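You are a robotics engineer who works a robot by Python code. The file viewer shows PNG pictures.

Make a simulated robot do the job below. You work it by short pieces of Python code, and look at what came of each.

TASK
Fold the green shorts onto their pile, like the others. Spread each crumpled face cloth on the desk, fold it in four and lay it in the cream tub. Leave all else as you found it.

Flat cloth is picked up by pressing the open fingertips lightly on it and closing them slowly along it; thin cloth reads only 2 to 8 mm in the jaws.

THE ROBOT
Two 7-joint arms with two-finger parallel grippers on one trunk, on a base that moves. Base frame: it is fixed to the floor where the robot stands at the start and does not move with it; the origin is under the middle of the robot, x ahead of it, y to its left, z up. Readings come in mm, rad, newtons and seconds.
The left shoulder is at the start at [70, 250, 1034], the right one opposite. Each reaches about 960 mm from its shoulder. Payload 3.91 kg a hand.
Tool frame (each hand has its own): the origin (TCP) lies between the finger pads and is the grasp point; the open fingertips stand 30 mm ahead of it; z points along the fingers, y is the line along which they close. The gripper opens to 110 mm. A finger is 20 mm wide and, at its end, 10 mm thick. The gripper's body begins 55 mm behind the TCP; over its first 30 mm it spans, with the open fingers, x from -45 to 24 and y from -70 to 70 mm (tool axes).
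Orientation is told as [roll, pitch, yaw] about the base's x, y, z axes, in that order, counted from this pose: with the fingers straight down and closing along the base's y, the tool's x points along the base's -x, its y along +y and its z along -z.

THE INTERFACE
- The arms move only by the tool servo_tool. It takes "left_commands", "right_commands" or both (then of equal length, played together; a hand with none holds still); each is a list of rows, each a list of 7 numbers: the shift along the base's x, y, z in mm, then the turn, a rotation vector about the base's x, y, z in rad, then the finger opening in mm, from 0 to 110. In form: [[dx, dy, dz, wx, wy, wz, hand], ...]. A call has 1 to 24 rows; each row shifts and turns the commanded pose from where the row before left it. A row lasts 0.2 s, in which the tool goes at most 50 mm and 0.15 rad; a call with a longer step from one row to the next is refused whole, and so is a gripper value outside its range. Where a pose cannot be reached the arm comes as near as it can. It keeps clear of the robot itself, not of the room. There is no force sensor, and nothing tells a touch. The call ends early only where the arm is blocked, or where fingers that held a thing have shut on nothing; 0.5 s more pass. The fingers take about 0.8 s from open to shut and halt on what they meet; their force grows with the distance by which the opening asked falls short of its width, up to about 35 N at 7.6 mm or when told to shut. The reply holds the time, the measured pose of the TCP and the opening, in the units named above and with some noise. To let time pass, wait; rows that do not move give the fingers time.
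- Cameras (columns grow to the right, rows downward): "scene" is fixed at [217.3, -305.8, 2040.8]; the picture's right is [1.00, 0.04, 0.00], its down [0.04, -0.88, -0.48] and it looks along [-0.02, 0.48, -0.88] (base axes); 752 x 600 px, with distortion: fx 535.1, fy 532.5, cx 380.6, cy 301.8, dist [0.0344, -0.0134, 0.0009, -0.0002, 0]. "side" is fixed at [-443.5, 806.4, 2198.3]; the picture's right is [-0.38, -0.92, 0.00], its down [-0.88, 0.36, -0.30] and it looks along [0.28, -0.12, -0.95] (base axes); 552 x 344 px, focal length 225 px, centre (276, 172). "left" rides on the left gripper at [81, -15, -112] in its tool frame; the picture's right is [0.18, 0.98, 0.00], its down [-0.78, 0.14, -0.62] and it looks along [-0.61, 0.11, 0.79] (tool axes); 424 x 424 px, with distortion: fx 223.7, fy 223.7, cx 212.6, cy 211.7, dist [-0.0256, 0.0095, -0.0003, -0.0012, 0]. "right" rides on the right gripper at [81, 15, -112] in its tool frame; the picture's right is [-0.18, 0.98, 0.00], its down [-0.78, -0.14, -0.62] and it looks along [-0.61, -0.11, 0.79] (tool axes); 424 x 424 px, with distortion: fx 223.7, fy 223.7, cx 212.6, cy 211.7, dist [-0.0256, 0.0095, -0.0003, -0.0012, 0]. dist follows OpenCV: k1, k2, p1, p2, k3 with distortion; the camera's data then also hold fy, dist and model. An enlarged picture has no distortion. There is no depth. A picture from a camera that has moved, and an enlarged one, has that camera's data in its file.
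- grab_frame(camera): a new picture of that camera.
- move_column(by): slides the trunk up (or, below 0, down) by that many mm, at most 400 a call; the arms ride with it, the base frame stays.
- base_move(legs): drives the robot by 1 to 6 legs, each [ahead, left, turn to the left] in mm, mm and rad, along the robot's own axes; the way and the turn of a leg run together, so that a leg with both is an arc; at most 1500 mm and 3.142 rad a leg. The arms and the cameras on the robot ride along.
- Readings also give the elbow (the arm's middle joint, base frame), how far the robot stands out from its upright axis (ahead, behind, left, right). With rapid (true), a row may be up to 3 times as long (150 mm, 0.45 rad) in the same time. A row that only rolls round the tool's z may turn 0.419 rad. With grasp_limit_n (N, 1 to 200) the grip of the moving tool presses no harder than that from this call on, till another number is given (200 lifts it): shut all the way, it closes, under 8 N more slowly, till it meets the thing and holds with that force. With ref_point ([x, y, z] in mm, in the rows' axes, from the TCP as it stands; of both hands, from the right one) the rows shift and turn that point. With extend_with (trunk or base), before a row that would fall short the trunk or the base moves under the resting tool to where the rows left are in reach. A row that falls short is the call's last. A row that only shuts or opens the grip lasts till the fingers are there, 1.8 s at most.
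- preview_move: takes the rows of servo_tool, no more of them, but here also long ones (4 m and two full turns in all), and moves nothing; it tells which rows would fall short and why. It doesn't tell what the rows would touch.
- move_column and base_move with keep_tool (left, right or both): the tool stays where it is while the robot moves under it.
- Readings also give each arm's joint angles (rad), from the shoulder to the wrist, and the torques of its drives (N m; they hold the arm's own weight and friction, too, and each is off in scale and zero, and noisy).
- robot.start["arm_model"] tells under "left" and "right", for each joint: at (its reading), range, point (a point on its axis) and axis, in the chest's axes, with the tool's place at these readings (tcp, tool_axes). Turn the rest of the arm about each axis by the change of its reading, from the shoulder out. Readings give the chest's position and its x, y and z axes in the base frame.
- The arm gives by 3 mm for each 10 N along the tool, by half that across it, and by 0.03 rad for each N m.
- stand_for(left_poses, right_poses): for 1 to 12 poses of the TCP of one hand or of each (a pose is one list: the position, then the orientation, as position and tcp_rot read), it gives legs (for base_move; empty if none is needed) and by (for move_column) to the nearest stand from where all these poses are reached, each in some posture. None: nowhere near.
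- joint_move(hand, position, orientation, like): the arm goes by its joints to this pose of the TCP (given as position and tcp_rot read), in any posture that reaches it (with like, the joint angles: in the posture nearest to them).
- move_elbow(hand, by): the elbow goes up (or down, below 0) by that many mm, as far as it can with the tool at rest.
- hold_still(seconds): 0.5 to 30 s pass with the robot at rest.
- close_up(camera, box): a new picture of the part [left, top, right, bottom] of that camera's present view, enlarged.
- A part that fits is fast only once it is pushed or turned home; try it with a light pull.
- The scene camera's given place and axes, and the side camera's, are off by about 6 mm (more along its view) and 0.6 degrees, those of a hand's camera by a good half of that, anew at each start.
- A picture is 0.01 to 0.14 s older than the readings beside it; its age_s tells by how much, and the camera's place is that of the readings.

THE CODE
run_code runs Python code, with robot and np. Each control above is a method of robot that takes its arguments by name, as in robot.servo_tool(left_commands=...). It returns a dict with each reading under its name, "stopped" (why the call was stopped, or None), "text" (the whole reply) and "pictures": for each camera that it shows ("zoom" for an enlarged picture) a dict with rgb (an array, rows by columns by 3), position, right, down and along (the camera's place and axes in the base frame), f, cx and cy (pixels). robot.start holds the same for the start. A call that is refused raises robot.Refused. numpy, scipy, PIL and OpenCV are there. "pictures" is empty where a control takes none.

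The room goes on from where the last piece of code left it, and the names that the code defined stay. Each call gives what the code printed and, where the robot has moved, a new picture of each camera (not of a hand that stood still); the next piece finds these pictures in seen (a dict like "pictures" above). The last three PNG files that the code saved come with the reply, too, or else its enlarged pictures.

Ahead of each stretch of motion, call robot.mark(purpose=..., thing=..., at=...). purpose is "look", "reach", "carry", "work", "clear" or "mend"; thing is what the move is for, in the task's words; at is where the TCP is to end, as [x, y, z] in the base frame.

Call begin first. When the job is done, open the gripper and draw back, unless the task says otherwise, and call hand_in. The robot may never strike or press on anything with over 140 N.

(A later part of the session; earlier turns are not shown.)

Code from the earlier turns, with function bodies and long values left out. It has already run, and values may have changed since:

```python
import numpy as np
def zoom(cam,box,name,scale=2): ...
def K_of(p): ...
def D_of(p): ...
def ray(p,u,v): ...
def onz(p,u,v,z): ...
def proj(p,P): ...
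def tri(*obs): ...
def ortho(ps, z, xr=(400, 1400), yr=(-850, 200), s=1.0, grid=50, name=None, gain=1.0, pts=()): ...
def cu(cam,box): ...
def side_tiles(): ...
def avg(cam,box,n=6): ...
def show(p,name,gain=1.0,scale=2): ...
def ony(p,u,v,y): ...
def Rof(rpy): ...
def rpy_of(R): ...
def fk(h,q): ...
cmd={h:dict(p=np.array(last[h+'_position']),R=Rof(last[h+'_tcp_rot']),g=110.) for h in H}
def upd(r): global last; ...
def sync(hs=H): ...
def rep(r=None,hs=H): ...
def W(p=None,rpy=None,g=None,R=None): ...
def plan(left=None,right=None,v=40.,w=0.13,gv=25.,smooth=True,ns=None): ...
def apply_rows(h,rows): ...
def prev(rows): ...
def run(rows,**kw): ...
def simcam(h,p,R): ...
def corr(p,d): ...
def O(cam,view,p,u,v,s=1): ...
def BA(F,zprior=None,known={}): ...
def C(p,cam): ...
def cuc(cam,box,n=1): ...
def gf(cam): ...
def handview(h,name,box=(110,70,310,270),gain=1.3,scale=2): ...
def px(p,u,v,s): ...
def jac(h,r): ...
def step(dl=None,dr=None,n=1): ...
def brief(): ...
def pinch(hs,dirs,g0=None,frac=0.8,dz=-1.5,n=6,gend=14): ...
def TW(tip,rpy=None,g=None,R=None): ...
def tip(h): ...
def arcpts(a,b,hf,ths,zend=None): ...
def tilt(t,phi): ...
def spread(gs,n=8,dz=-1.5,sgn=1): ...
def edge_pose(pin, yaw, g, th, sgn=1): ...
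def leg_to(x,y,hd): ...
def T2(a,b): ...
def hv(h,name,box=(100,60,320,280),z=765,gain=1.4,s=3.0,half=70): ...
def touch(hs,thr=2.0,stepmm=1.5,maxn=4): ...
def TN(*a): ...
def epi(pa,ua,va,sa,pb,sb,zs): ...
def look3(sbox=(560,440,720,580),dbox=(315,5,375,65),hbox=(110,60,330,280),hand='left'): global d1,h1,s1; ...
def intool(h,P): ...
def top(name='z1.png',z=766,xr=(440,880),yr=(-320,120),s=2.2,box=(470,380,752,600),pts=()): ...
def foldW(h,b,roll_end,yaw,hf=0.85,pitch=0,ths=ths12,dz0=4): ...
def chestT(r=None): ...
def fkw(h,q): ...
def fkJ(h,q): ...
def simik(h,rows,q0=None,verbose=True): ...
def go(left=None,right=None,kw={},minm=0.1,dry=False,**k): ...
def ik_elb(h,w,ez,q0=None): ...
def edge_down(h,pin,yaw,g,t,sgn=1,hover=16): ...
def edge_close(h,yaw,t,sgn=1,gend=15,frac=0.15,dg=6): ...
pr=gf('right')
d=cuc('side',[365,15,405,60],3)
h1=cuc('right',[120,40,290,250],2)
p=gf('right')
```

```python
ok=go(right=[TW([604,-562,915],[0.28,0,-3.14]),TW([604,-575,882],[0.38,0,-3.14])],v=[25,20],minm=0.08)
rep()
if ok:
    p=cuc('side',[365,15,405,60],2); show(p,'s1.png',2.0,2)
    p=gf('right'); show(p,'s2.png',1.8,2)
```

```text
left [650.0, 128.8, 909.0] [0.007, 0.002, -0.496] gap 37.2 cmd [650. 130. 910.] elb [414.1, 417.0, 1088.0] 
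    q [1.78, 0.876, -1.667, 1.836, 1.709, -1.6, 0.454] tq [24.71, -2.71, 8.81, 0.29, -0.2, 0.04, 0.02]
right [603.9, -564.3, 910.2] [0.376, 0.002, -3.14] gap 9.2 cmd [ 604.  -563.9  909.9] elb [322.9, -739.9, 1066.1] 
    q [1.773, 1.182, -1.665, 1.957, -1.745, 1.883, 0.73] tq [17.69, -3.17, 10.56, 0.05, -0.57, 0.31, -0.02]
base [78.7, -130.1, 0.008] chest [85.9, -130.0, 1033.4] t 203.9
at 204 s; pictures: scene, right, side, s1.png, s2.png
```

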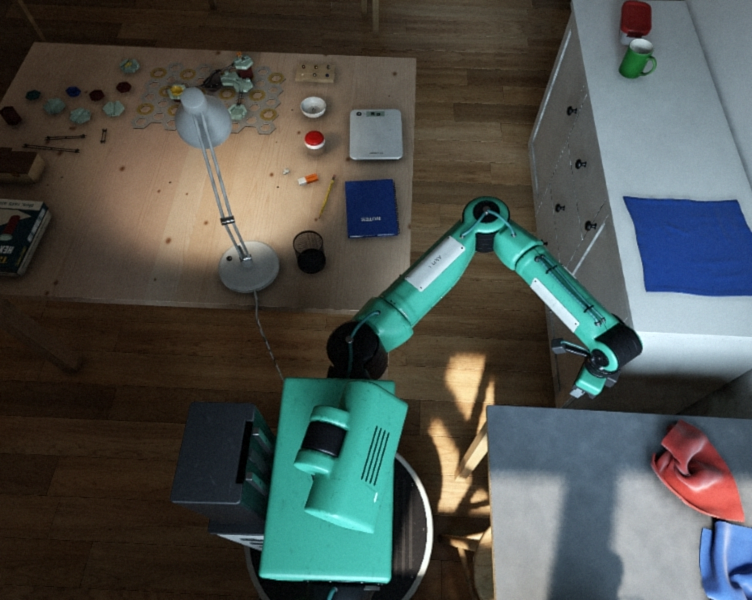

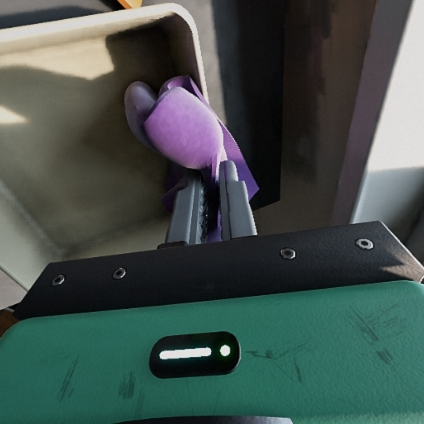

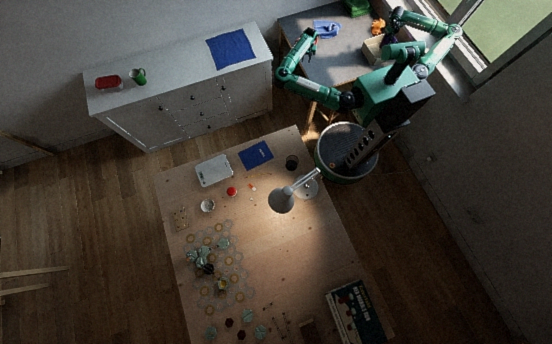

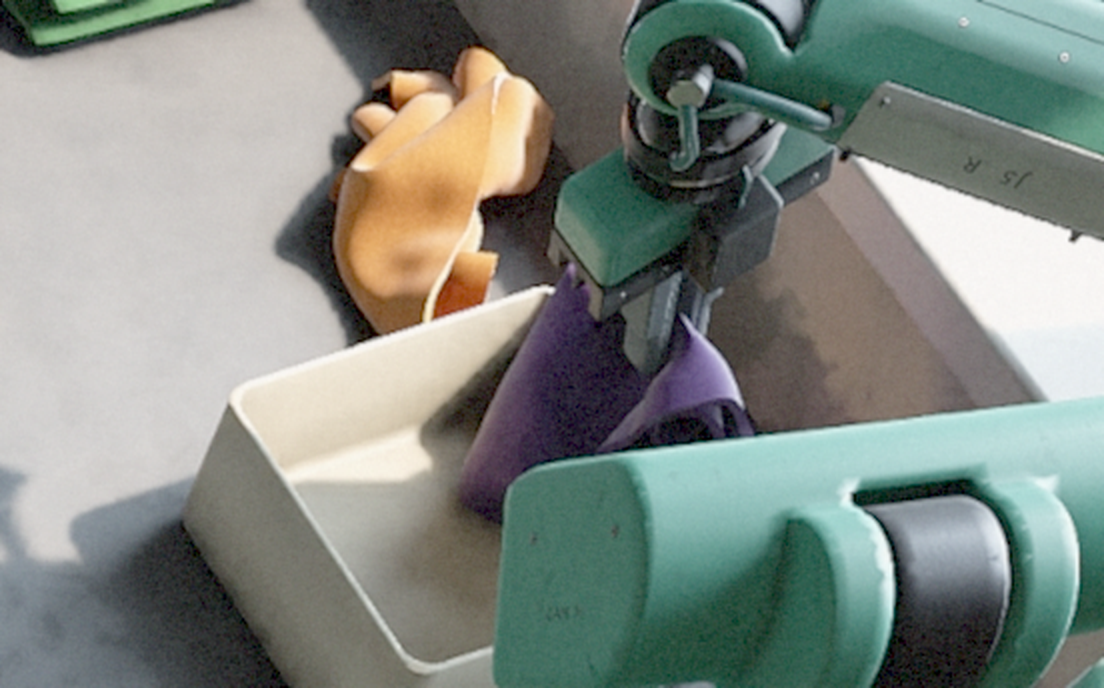

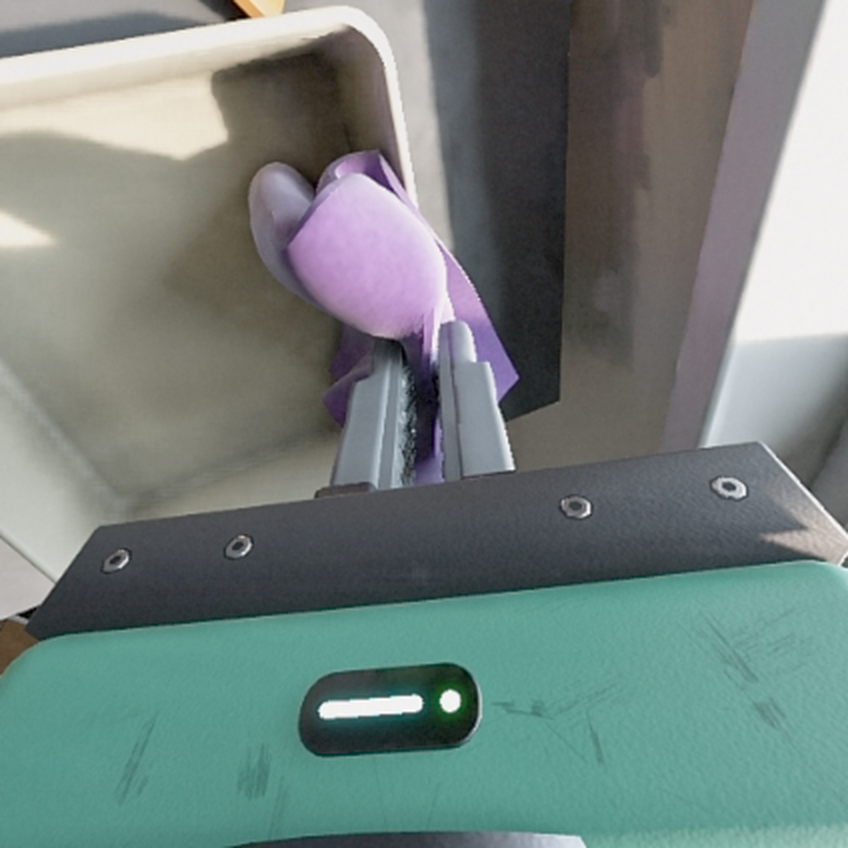

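```python
ok=go(right=[TW([604,-555,866],[0.36,0,-3.14]),TW([604,-520,849],[0.33,0,-3.14]),TW([604,-490,820],[0.29,0,-3.14]),TW([604,-470,793],[0.24,0,-3.14]),TW([604,-463,780],[0.22,0,-3.14])],v=[18,20,20,18,12],minm=0.08)
rep()
if ok:
    p=cuc('side',[365,15,405,60],2); show(p,'s1.png',2.0,2)
    p=gf('right'); show(p,'s2.png',1.8,2)
    ortho([p],772,xr=(490,730),yr=(-620,-380),s=3.3,grid=20,name='s3.png',gain=1.6)
```

```text
left [649.5, 129.3, 909.1] [0.007, 0.002, -0.496] gap 37.2 cmd [650. 130. 910.] elb [414.1, 417.0, 1088.0] 
    q [1.78, 0.876, -1.667, 1.836, 1.71, -1.6, 0.454] tq [23.94, -3.36, 8.27, -0.81, -0.25, 0.1, -0.07]
right [603.5, -456.0, 812.5] [0.224, 0.007, -3.14] gap 9.2 cmd [ 604.  -456.5  809.3] elb [379.0, -710.0, 1036.0] 
    q [1.593, 1.03, -1.691, 2.007, -1.735, 1.656, 0.986] tq [16.29, -1.27, 8.48, 0.85, 0.01, -0.31, 0.01]
base [78.6, -130.1, 0.008] chest [85.1, -129.7, 1032.9] t 206.9
at 207 s; pictures: scene, right, side, s1.png, s2.png, s3.png
```

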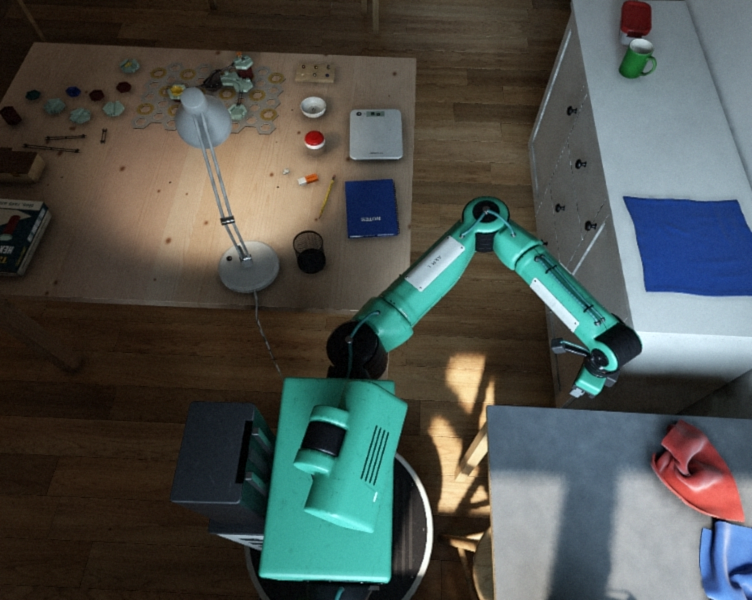

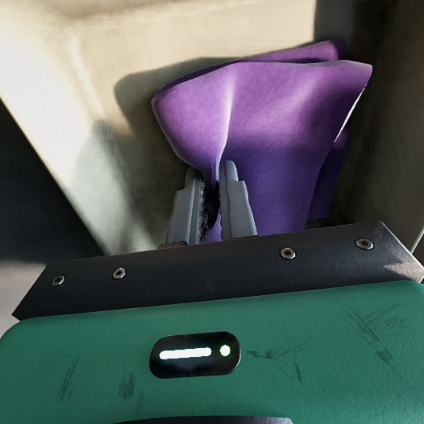

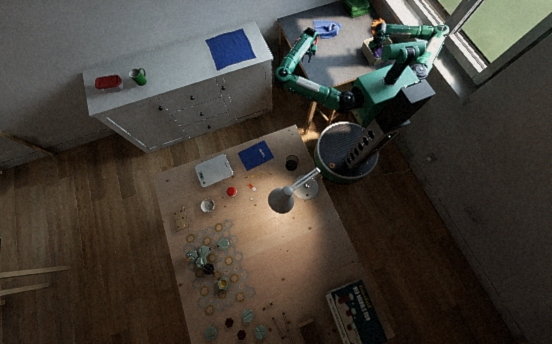

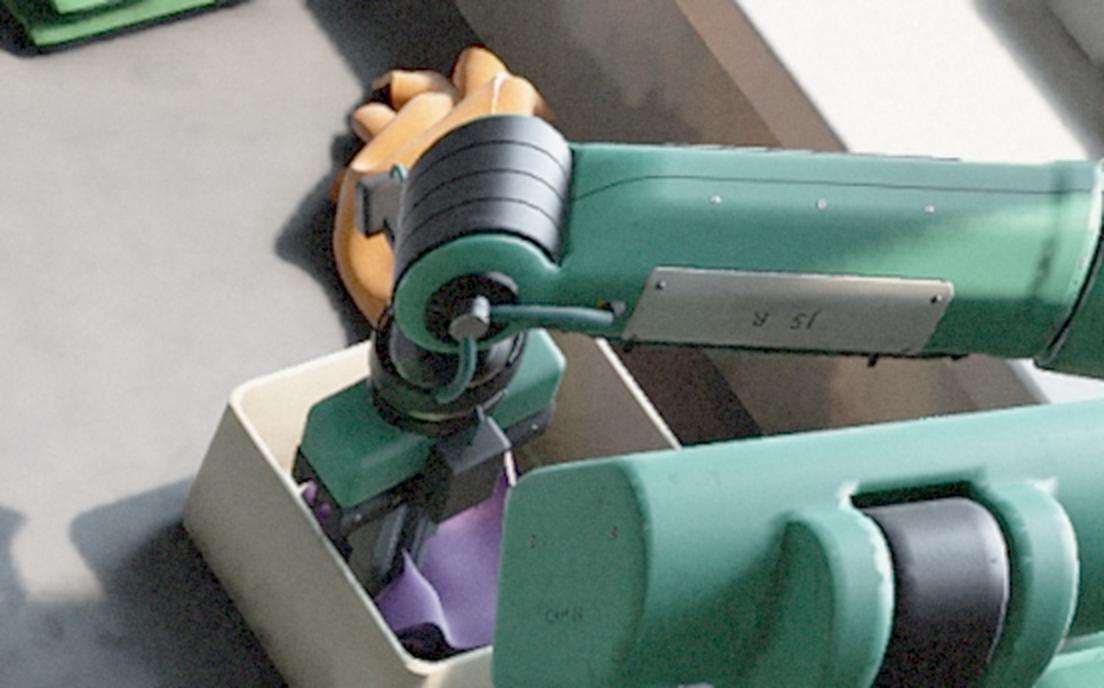

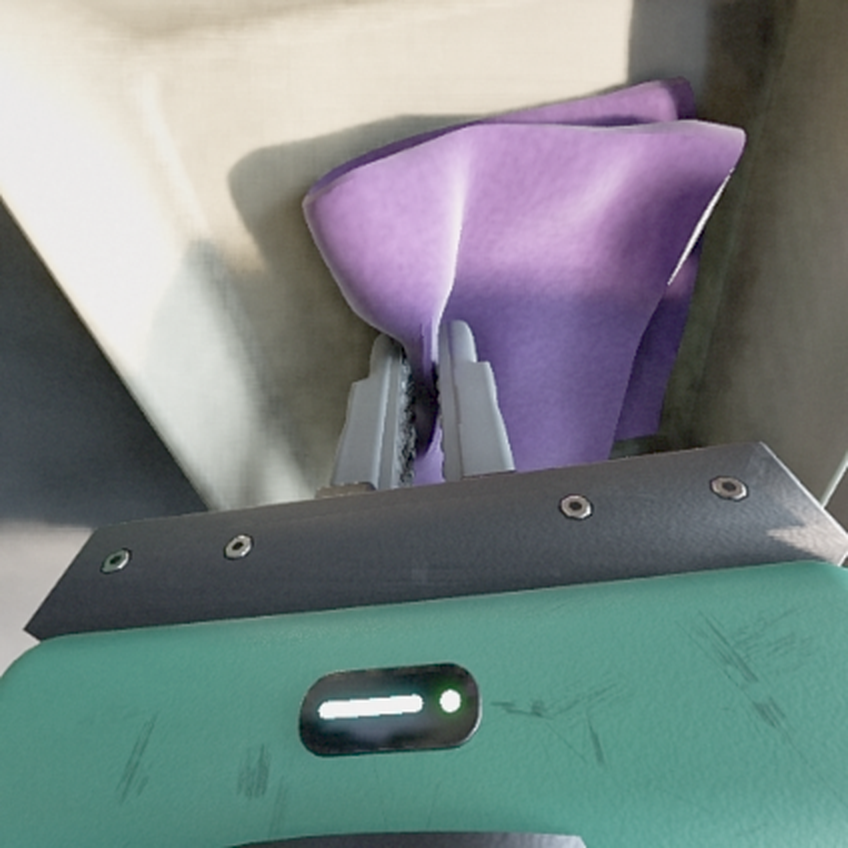

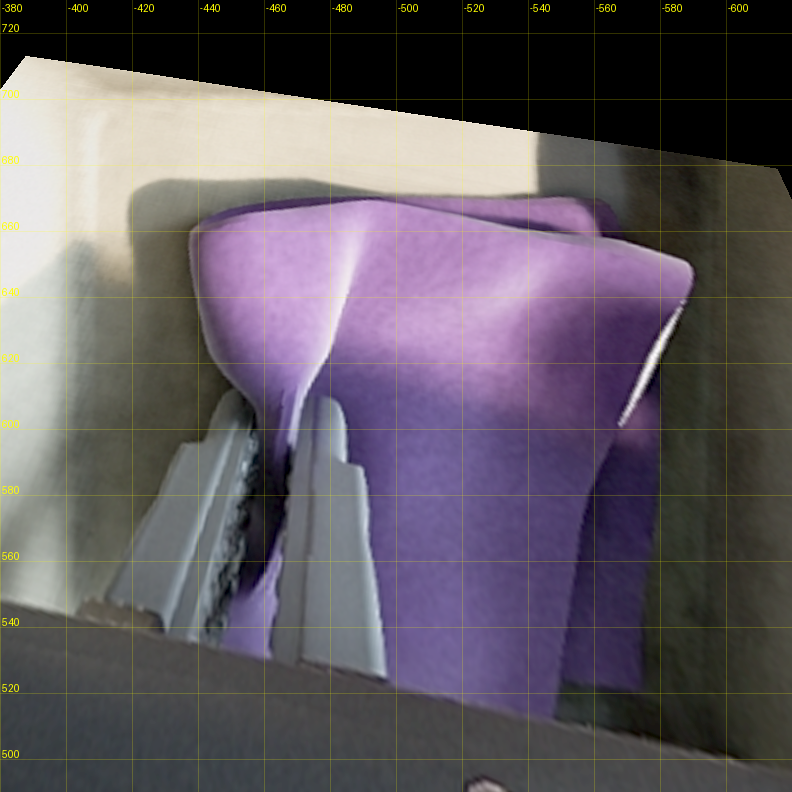

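```python
robot.mark(purpose="clear",thing="purple face cloth",at=[604,-470,900])
ok=go(right=[TW([604,-466,782],[0.18,0,-3.14],26),TW([604,-469,783],[0.12,0,-3.14],46),TW([604,-469,815],[0.05,0,-3.14],46),TW([604,-469,870],[0,0,-3.14],46)],v=[12,12,20,30],gv=8,minm=0.08)
rep()
if ok:
    p=cuc('side',[365,15,405,60],2); show(p,'s1.png',2.0,2)
    p=gf('right'); show(p,'s2.png',1.8,2)
    ortho([p],778,xr=(490,730),yr=(-620,-380),s=3.3,grid=20,name='s3.png',gain=1.6)
```

```text
left [649.9, 129.1, 908.9] [0.007, 0.002, -0.496] gap 37.2 cmd [650. 130. 910.] elb [414.1, 417.1, 1087.0] 
    q [1.784, 0.874, -1.665, 1.834, 1.712, -1.604, 0.454] tq [23.72, -3.26, 7.94, -0.71, -0.17, -0.02, -0.05]
right [603.4, -469.6, 901.5] [-0.002, 0.0, -3.138] gap 45.8 cmd [ 604. -469.  900.] elb [341.2, -732.0, 1057.0] 
    q [1.707, 1.136, -1.567, 1.972, -1.47, 1.662, 0.843] tq [17.71, -1.97, 10.3, 0.14, -0.15, 0.07, -0.08]
base [78.6, -130.1, 0.008] chest [85.5, -129.7, 1031.3] t 209.6
at 210 s; pictures: scene, right, side, s1.png, s2.png, s3.png
```

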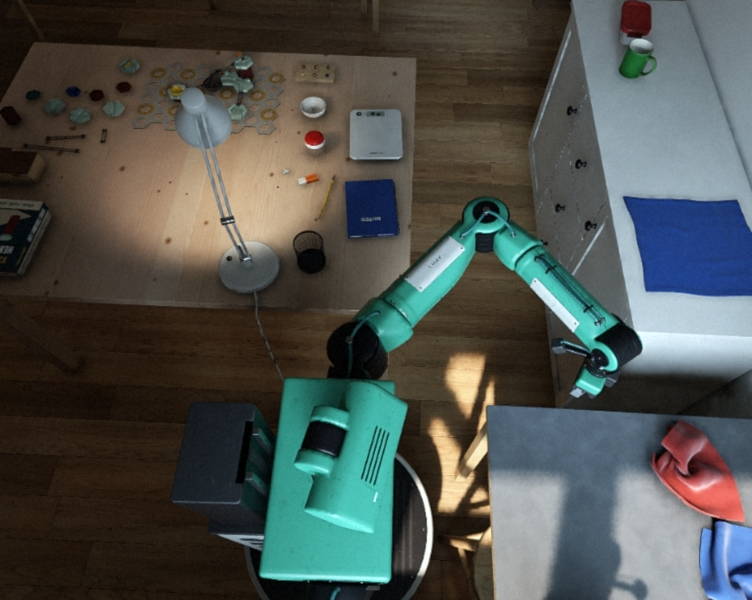

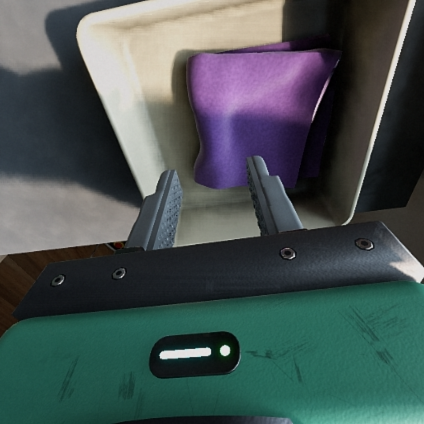

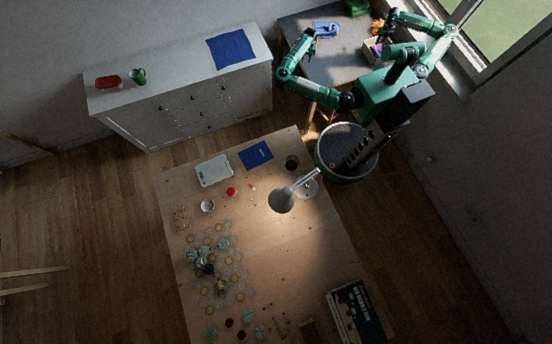

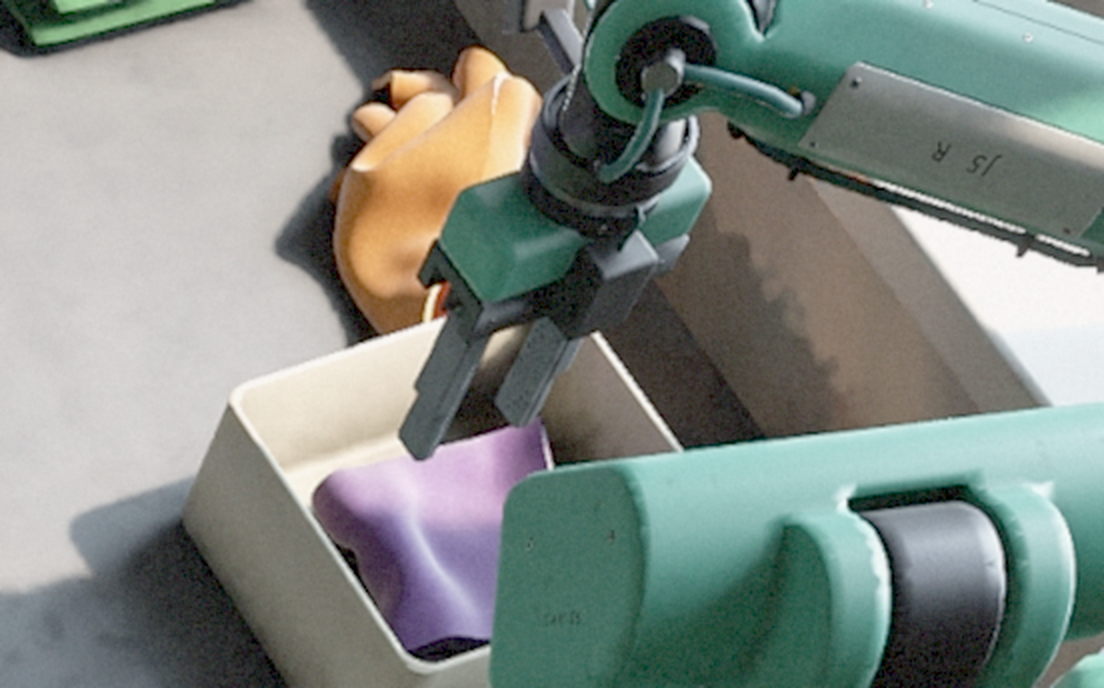

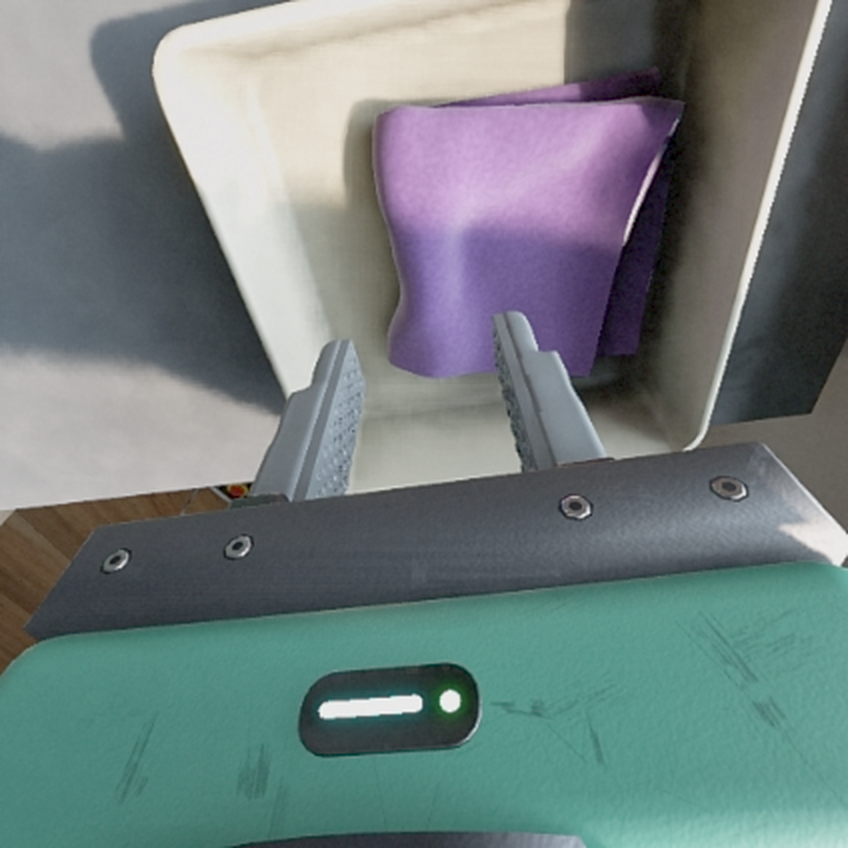

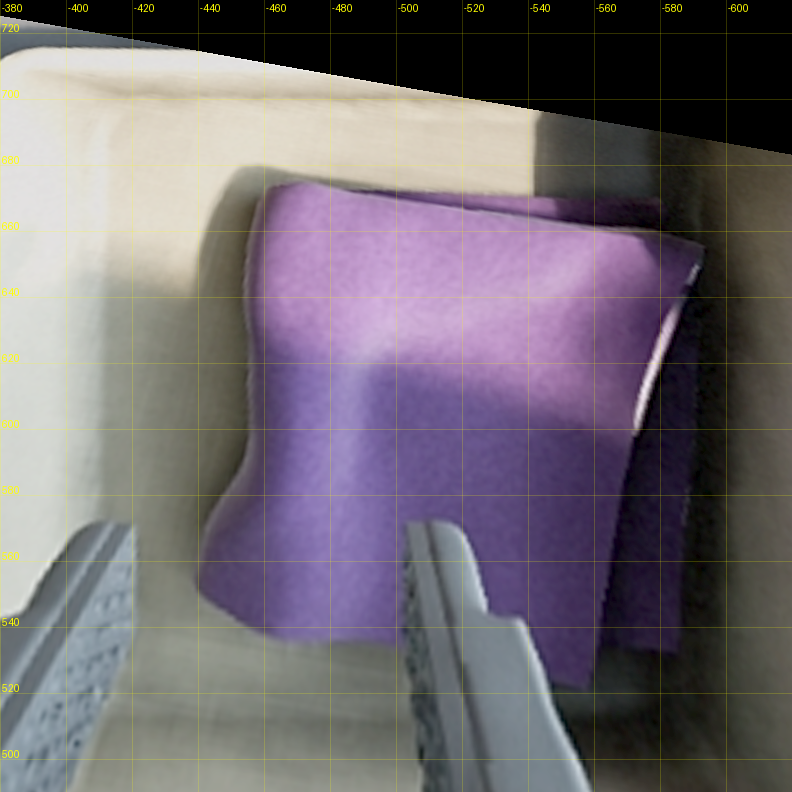

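```python
d=cuc('side',[365,15,405,60],2); pr=gf('right')
print(TN((d,542,420,2),(pr,683,102,2)))
print(TN((d,322,480,2),(pr,383,112,2)))
p=cuc('scene',[620,400,752,600],3); show(p,'s1.png',1.4,2)
ortho([p],765,xr=(780,1060),yr=(-300,130),s=2.5,grid=20,name='s2.png',gain=1.4)
d2=cuc('side',[295,10,355,60],3); show(d2,'s3.png',1.6,2)
```

```text
(array([ 658.4, -584.8,  788.4]), [3.0, 3.0])
(array([ 674.7, -463.9,  778. ]), [0.8, 0.8])
at 210 s; pictures: s1.png, s2.png, s3.png
```

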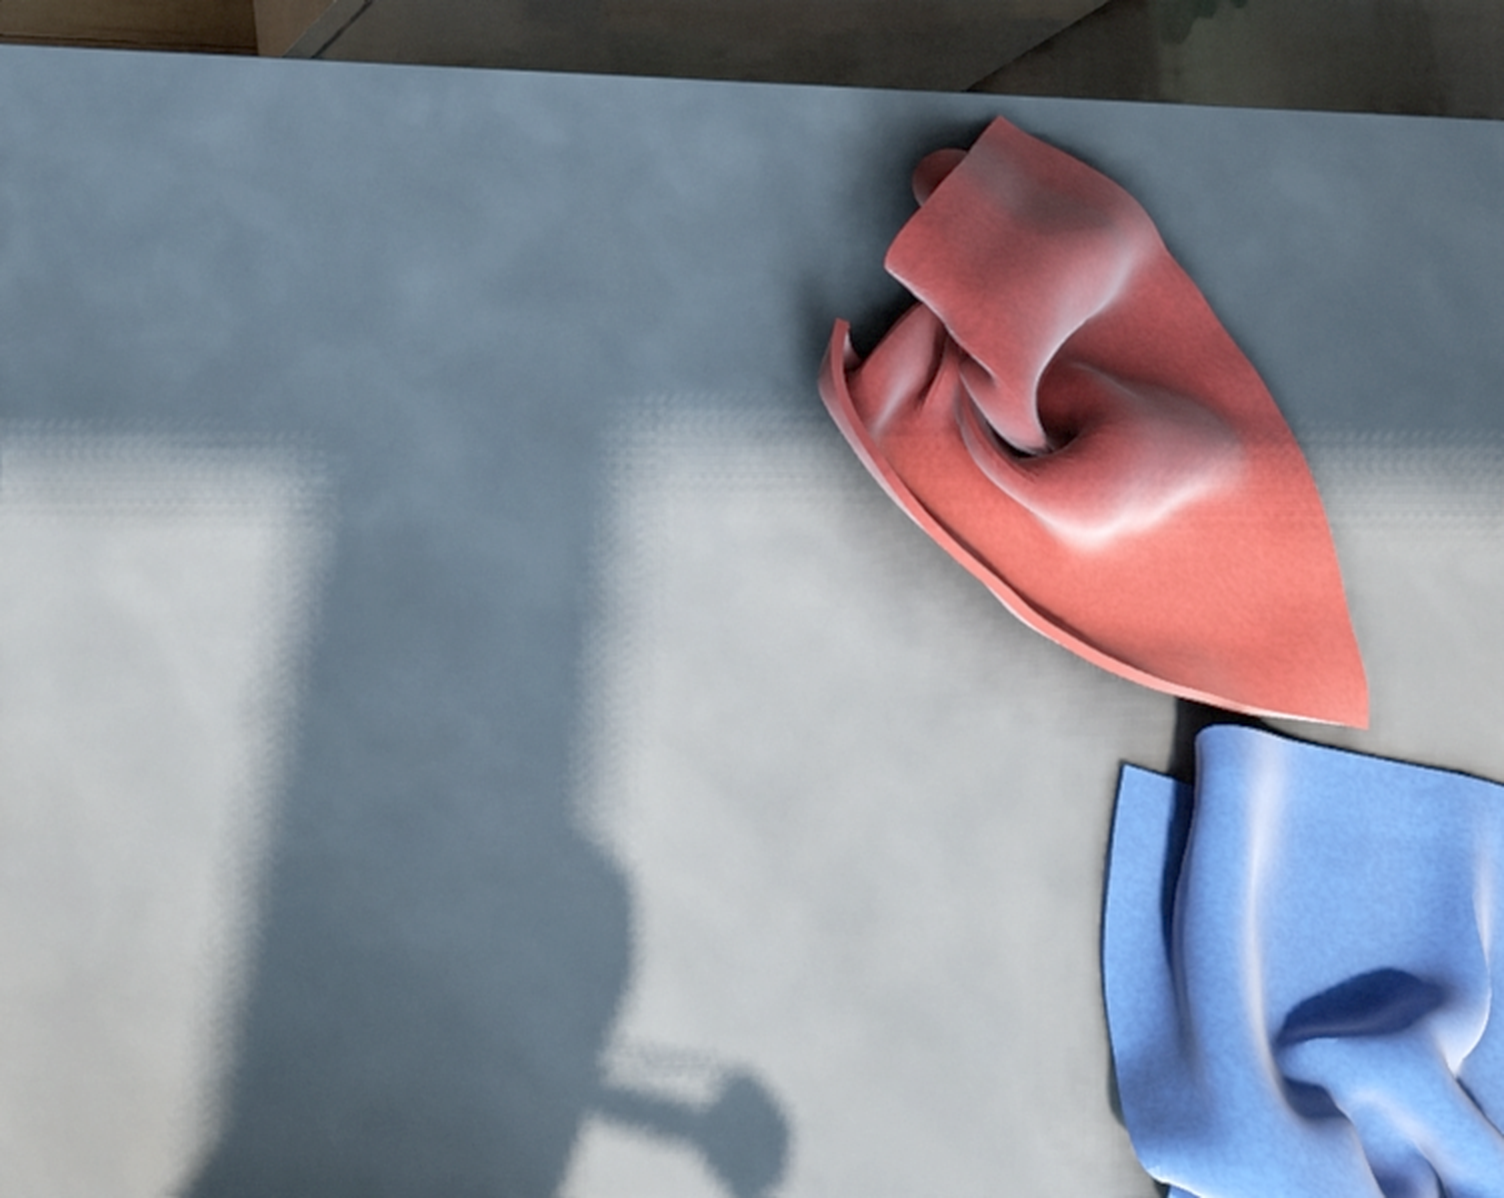

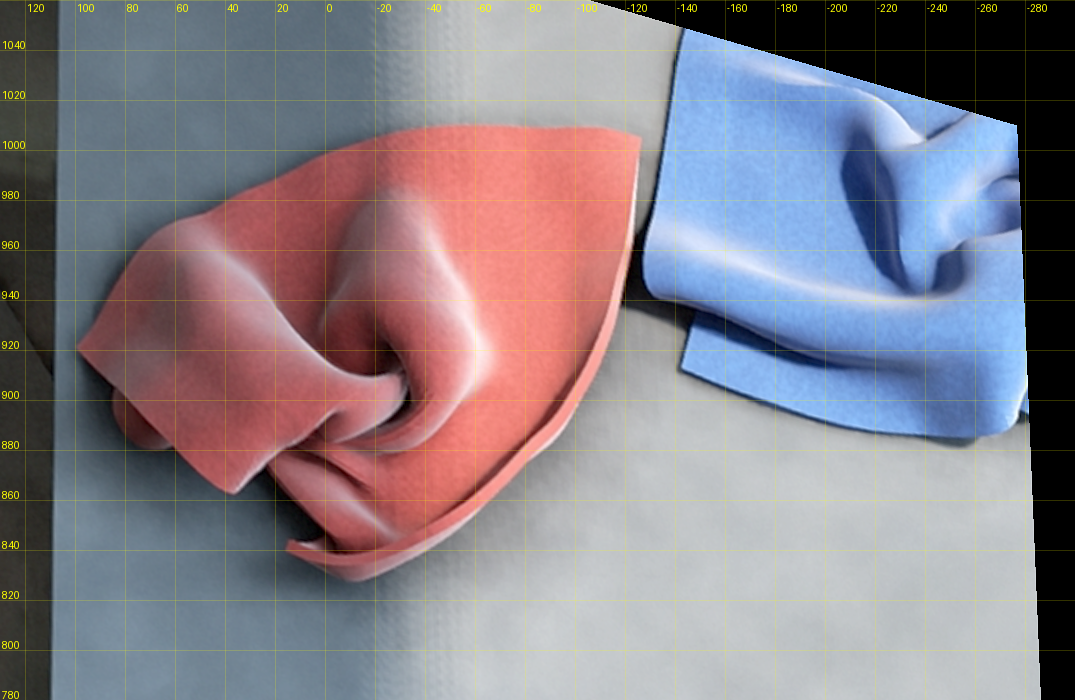

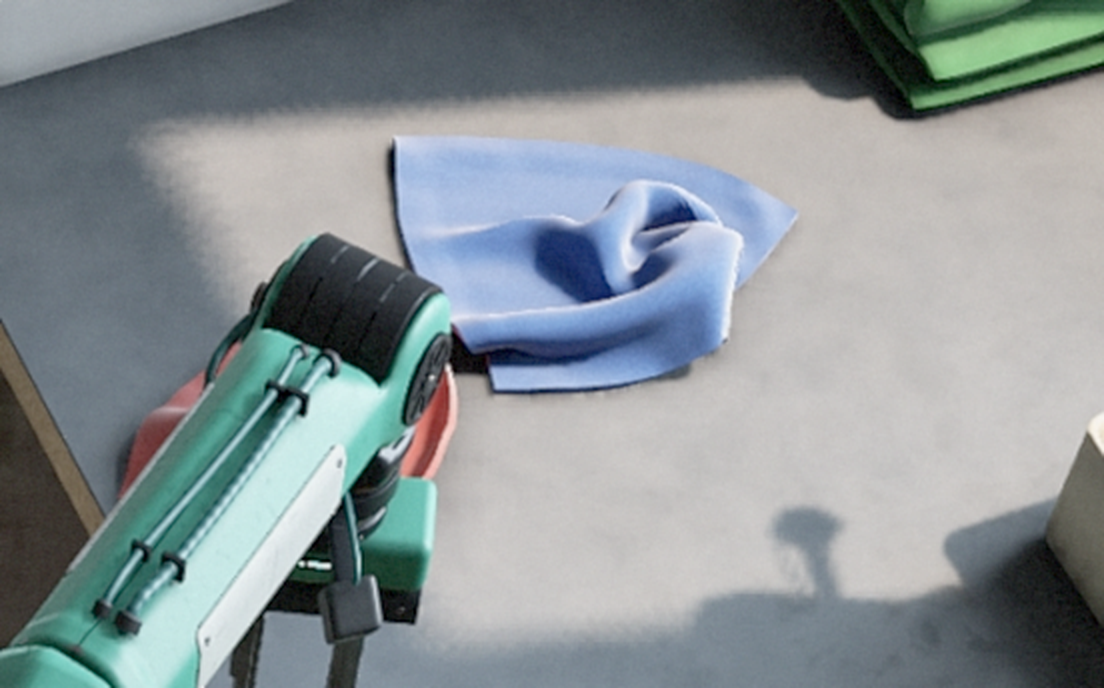

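```python
robot.mark(purpose="reach",thing="blue face cloth",at=[912,-166,795])
Ws=[TW([680,-420,895],[0,0.05,-3.2],40),TW([850,-230,850],[0,0.25,-3.36],34),TW([921,-168,788],[0,0.32,-3.40],34)]
go(right=Ws+[TW([921,-168,765],[0,0.32,-3.40],34)],dry=True)
ok=go(right=Ws,v=[40,45,30]); rep()
if ok:
    p=hv('right','s',z=765)
```

```text
sim right: margins [1.24 0.42 0.9  0.62 1.07 0.34 1.92] q_end [ 1.52  0.02 -1.66  0.68 -1.8   1.29  0.98] elbow_end [ 553. -364. 1010.] min y -716 min z 1010
NOT RUN: every row is in reach 
left [649.8, 129.9, 908.9] [0.005, 0.002, -0.496] gap 37.2 cmd [650. 130. 910.] elb [413.7, 417.1, 1088.2] 
    q [1.784, 0.876, -1.665, 1.84, 1.71, -1.602, 0.456] tq [23.86, -2.57, 8.31, -0.42, -0.19, 0.0, -0.05]
right [911.2, -165.2, 817.9] [0.0, 0.318, 2.883] gap 32.8 cmd [ 911.9 -165.6  816.5] elb [554.0, -373.1, 1023.9] 
    q [1.552, 0.042, -1.641, 0.737, -1.801, 1.328, 0.998] tq [31.96, 0.24, 6.92, 0.47, -0.57, -0.23, -0.01]
base [78.6, -130.1, 0.008] chest [86.6, -128.8, 1032.5] t 212.7
at 213 s; pictures: scene, right, side, sa.png, sb.png
```

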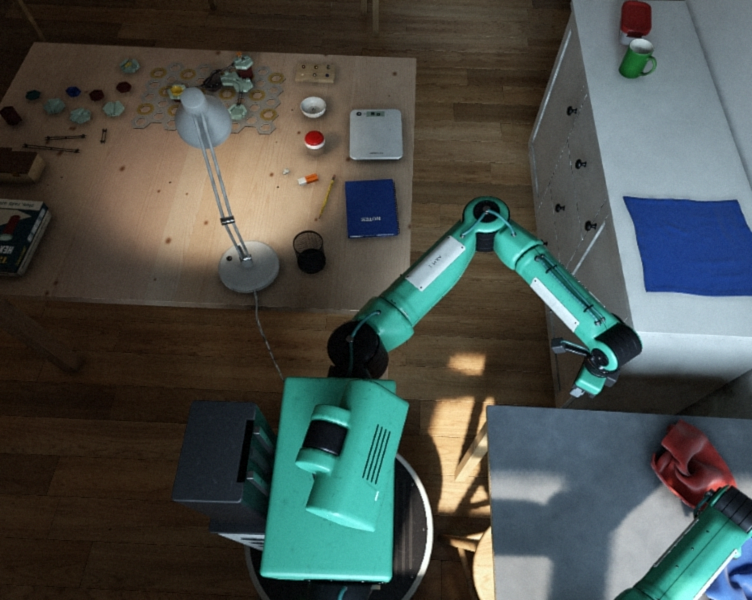

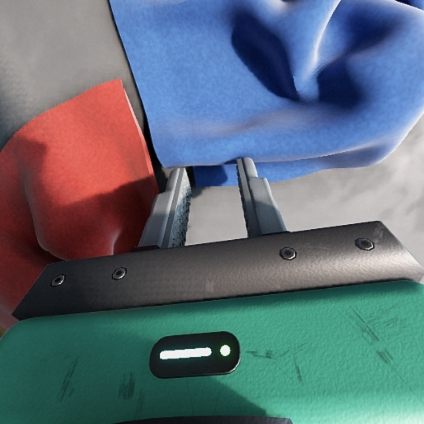

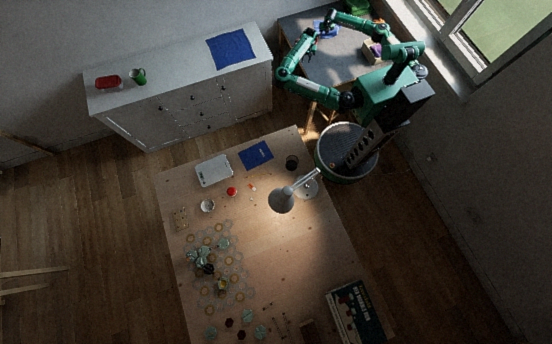

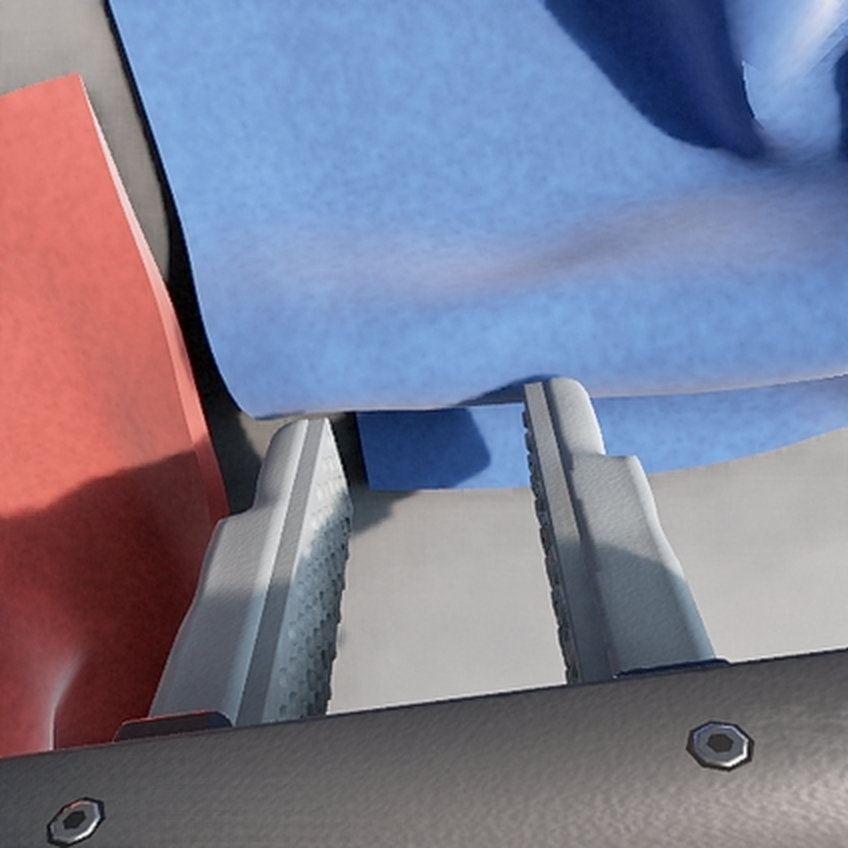

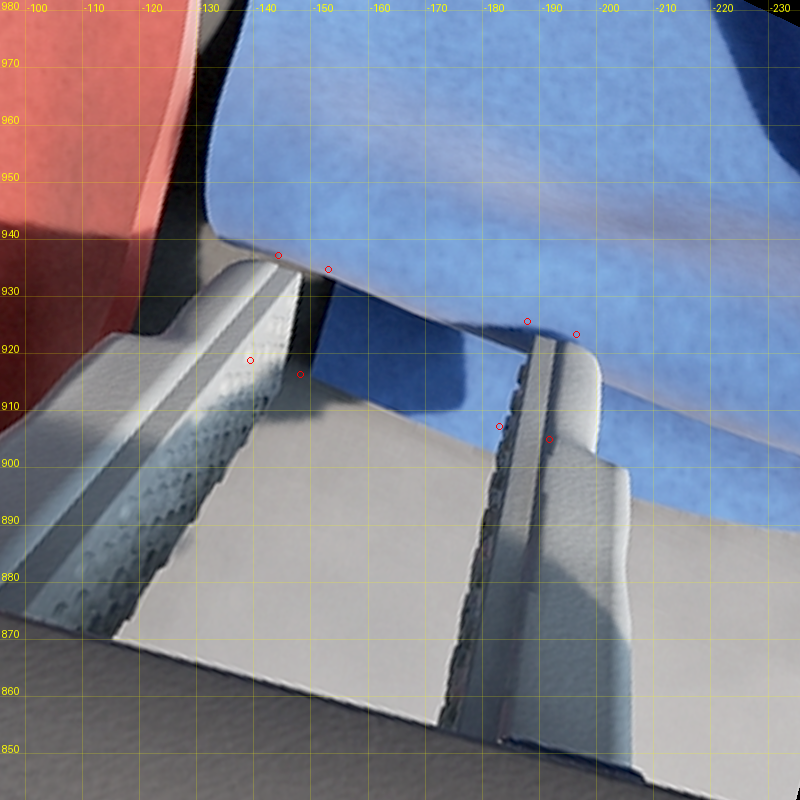

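```python
ok=go(right=[TW([917,-166.5,776],[0,0.28,-3.44],34),TW([922,-168,765.5],[0,0.26,-3.44],34)],v=[14,10])
brief()
if ok:
    touch(['right'],thr=2.5)
    p=hv('right','s',z=765)
```

```text
left [649.8, 130.4, 908.8] dz -1.2 gap 37.2 tq [23.87, -3.75, 8.01, -0.96] | right [914.3, -164.1, 796.3] dz 1.8 gap 32.8 tq [29.66, 0.63, 5.24, 0.46]
left [649.8, 130.3, 908.8] dz -1.2 gap 37.2 tq [23.83, -2.73, 8.41, -1.33] | right [914.7, -163.9, 795.8] dz 2.8 gap 32.8 tq [29.07, -0.1, 5.36, -0.15]
at 214 s; pictures: scene, right, side, sa.png, sb.png
```

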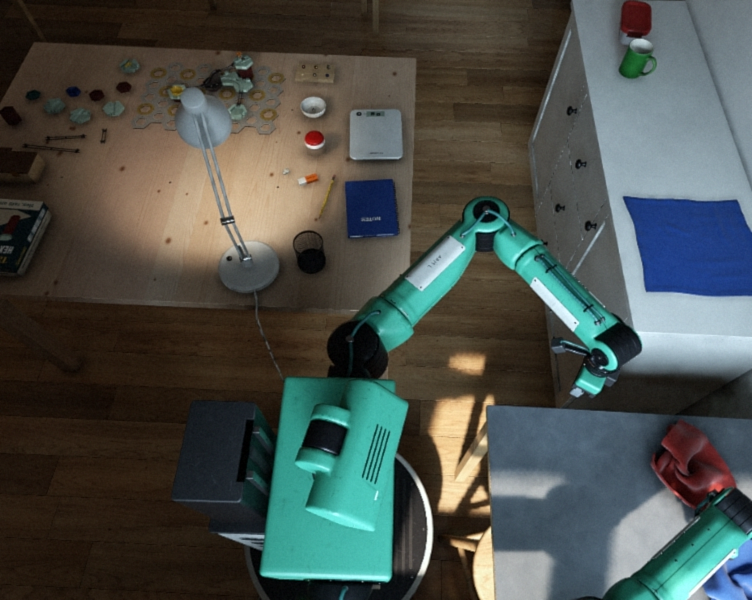

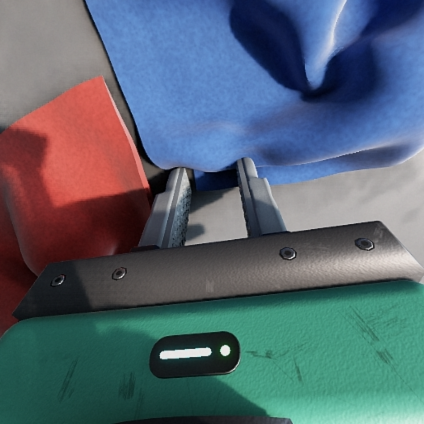

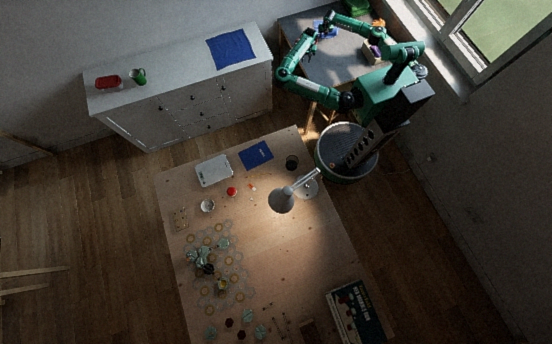

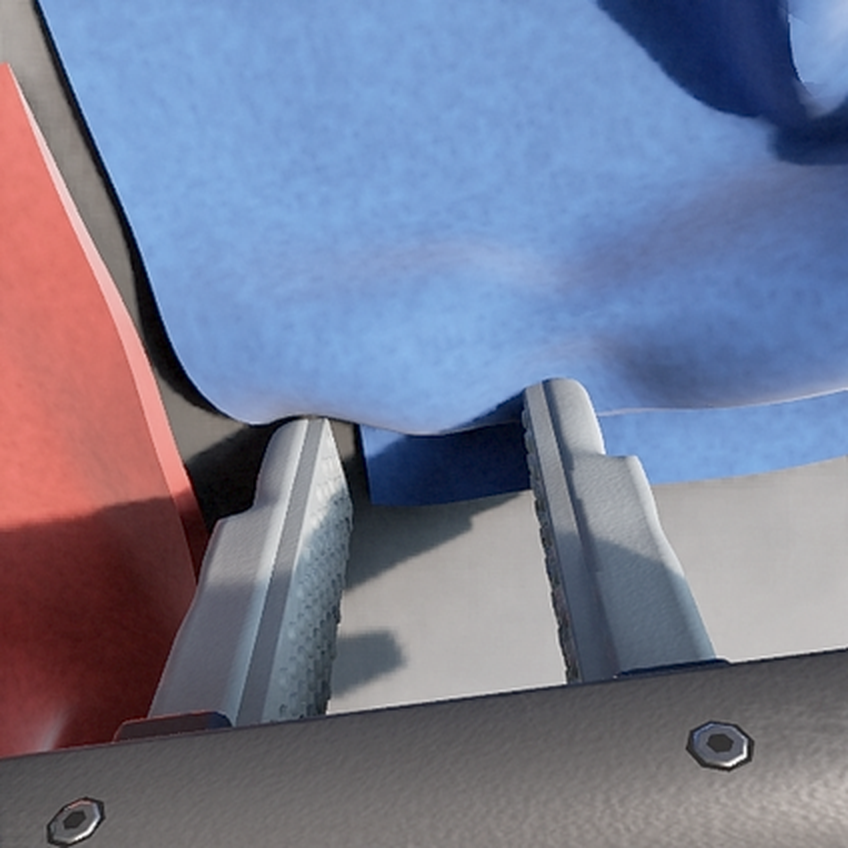

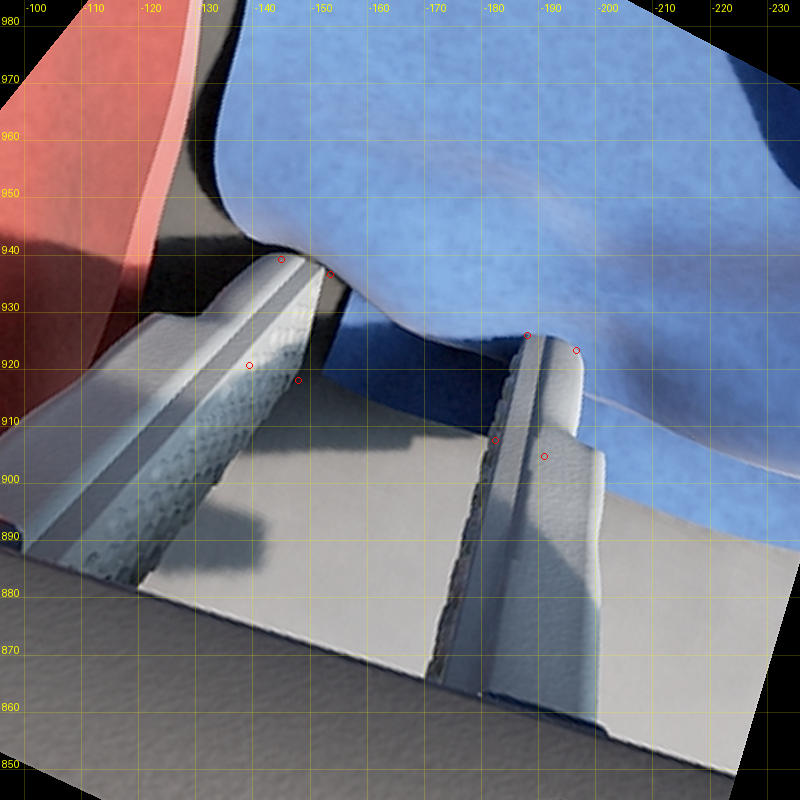

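```python
d_in=cmd['right']['R'][:2,1]; print(d_in)
pinch(['right'],[d_in+np.array([-0.25,0.08])],dz=0,n=4,gend=13,frac=0.6)
brief()
p=hv('right','s',z=765)
```

```text
[-0.29399831 -0.95580594]
left [649.8, 130.3, 908.8] dz -1.2 gap 37.2 tq [24.74, -2.94, 7.94, -0.16] | right [911.0, -169.2, 796.6] dz 3.6 gap 3.0 tq [27.13, -0.05, 5.31, 0.43]
at 216 s; pictures: scene, right, side, sa.png, sb.png
```

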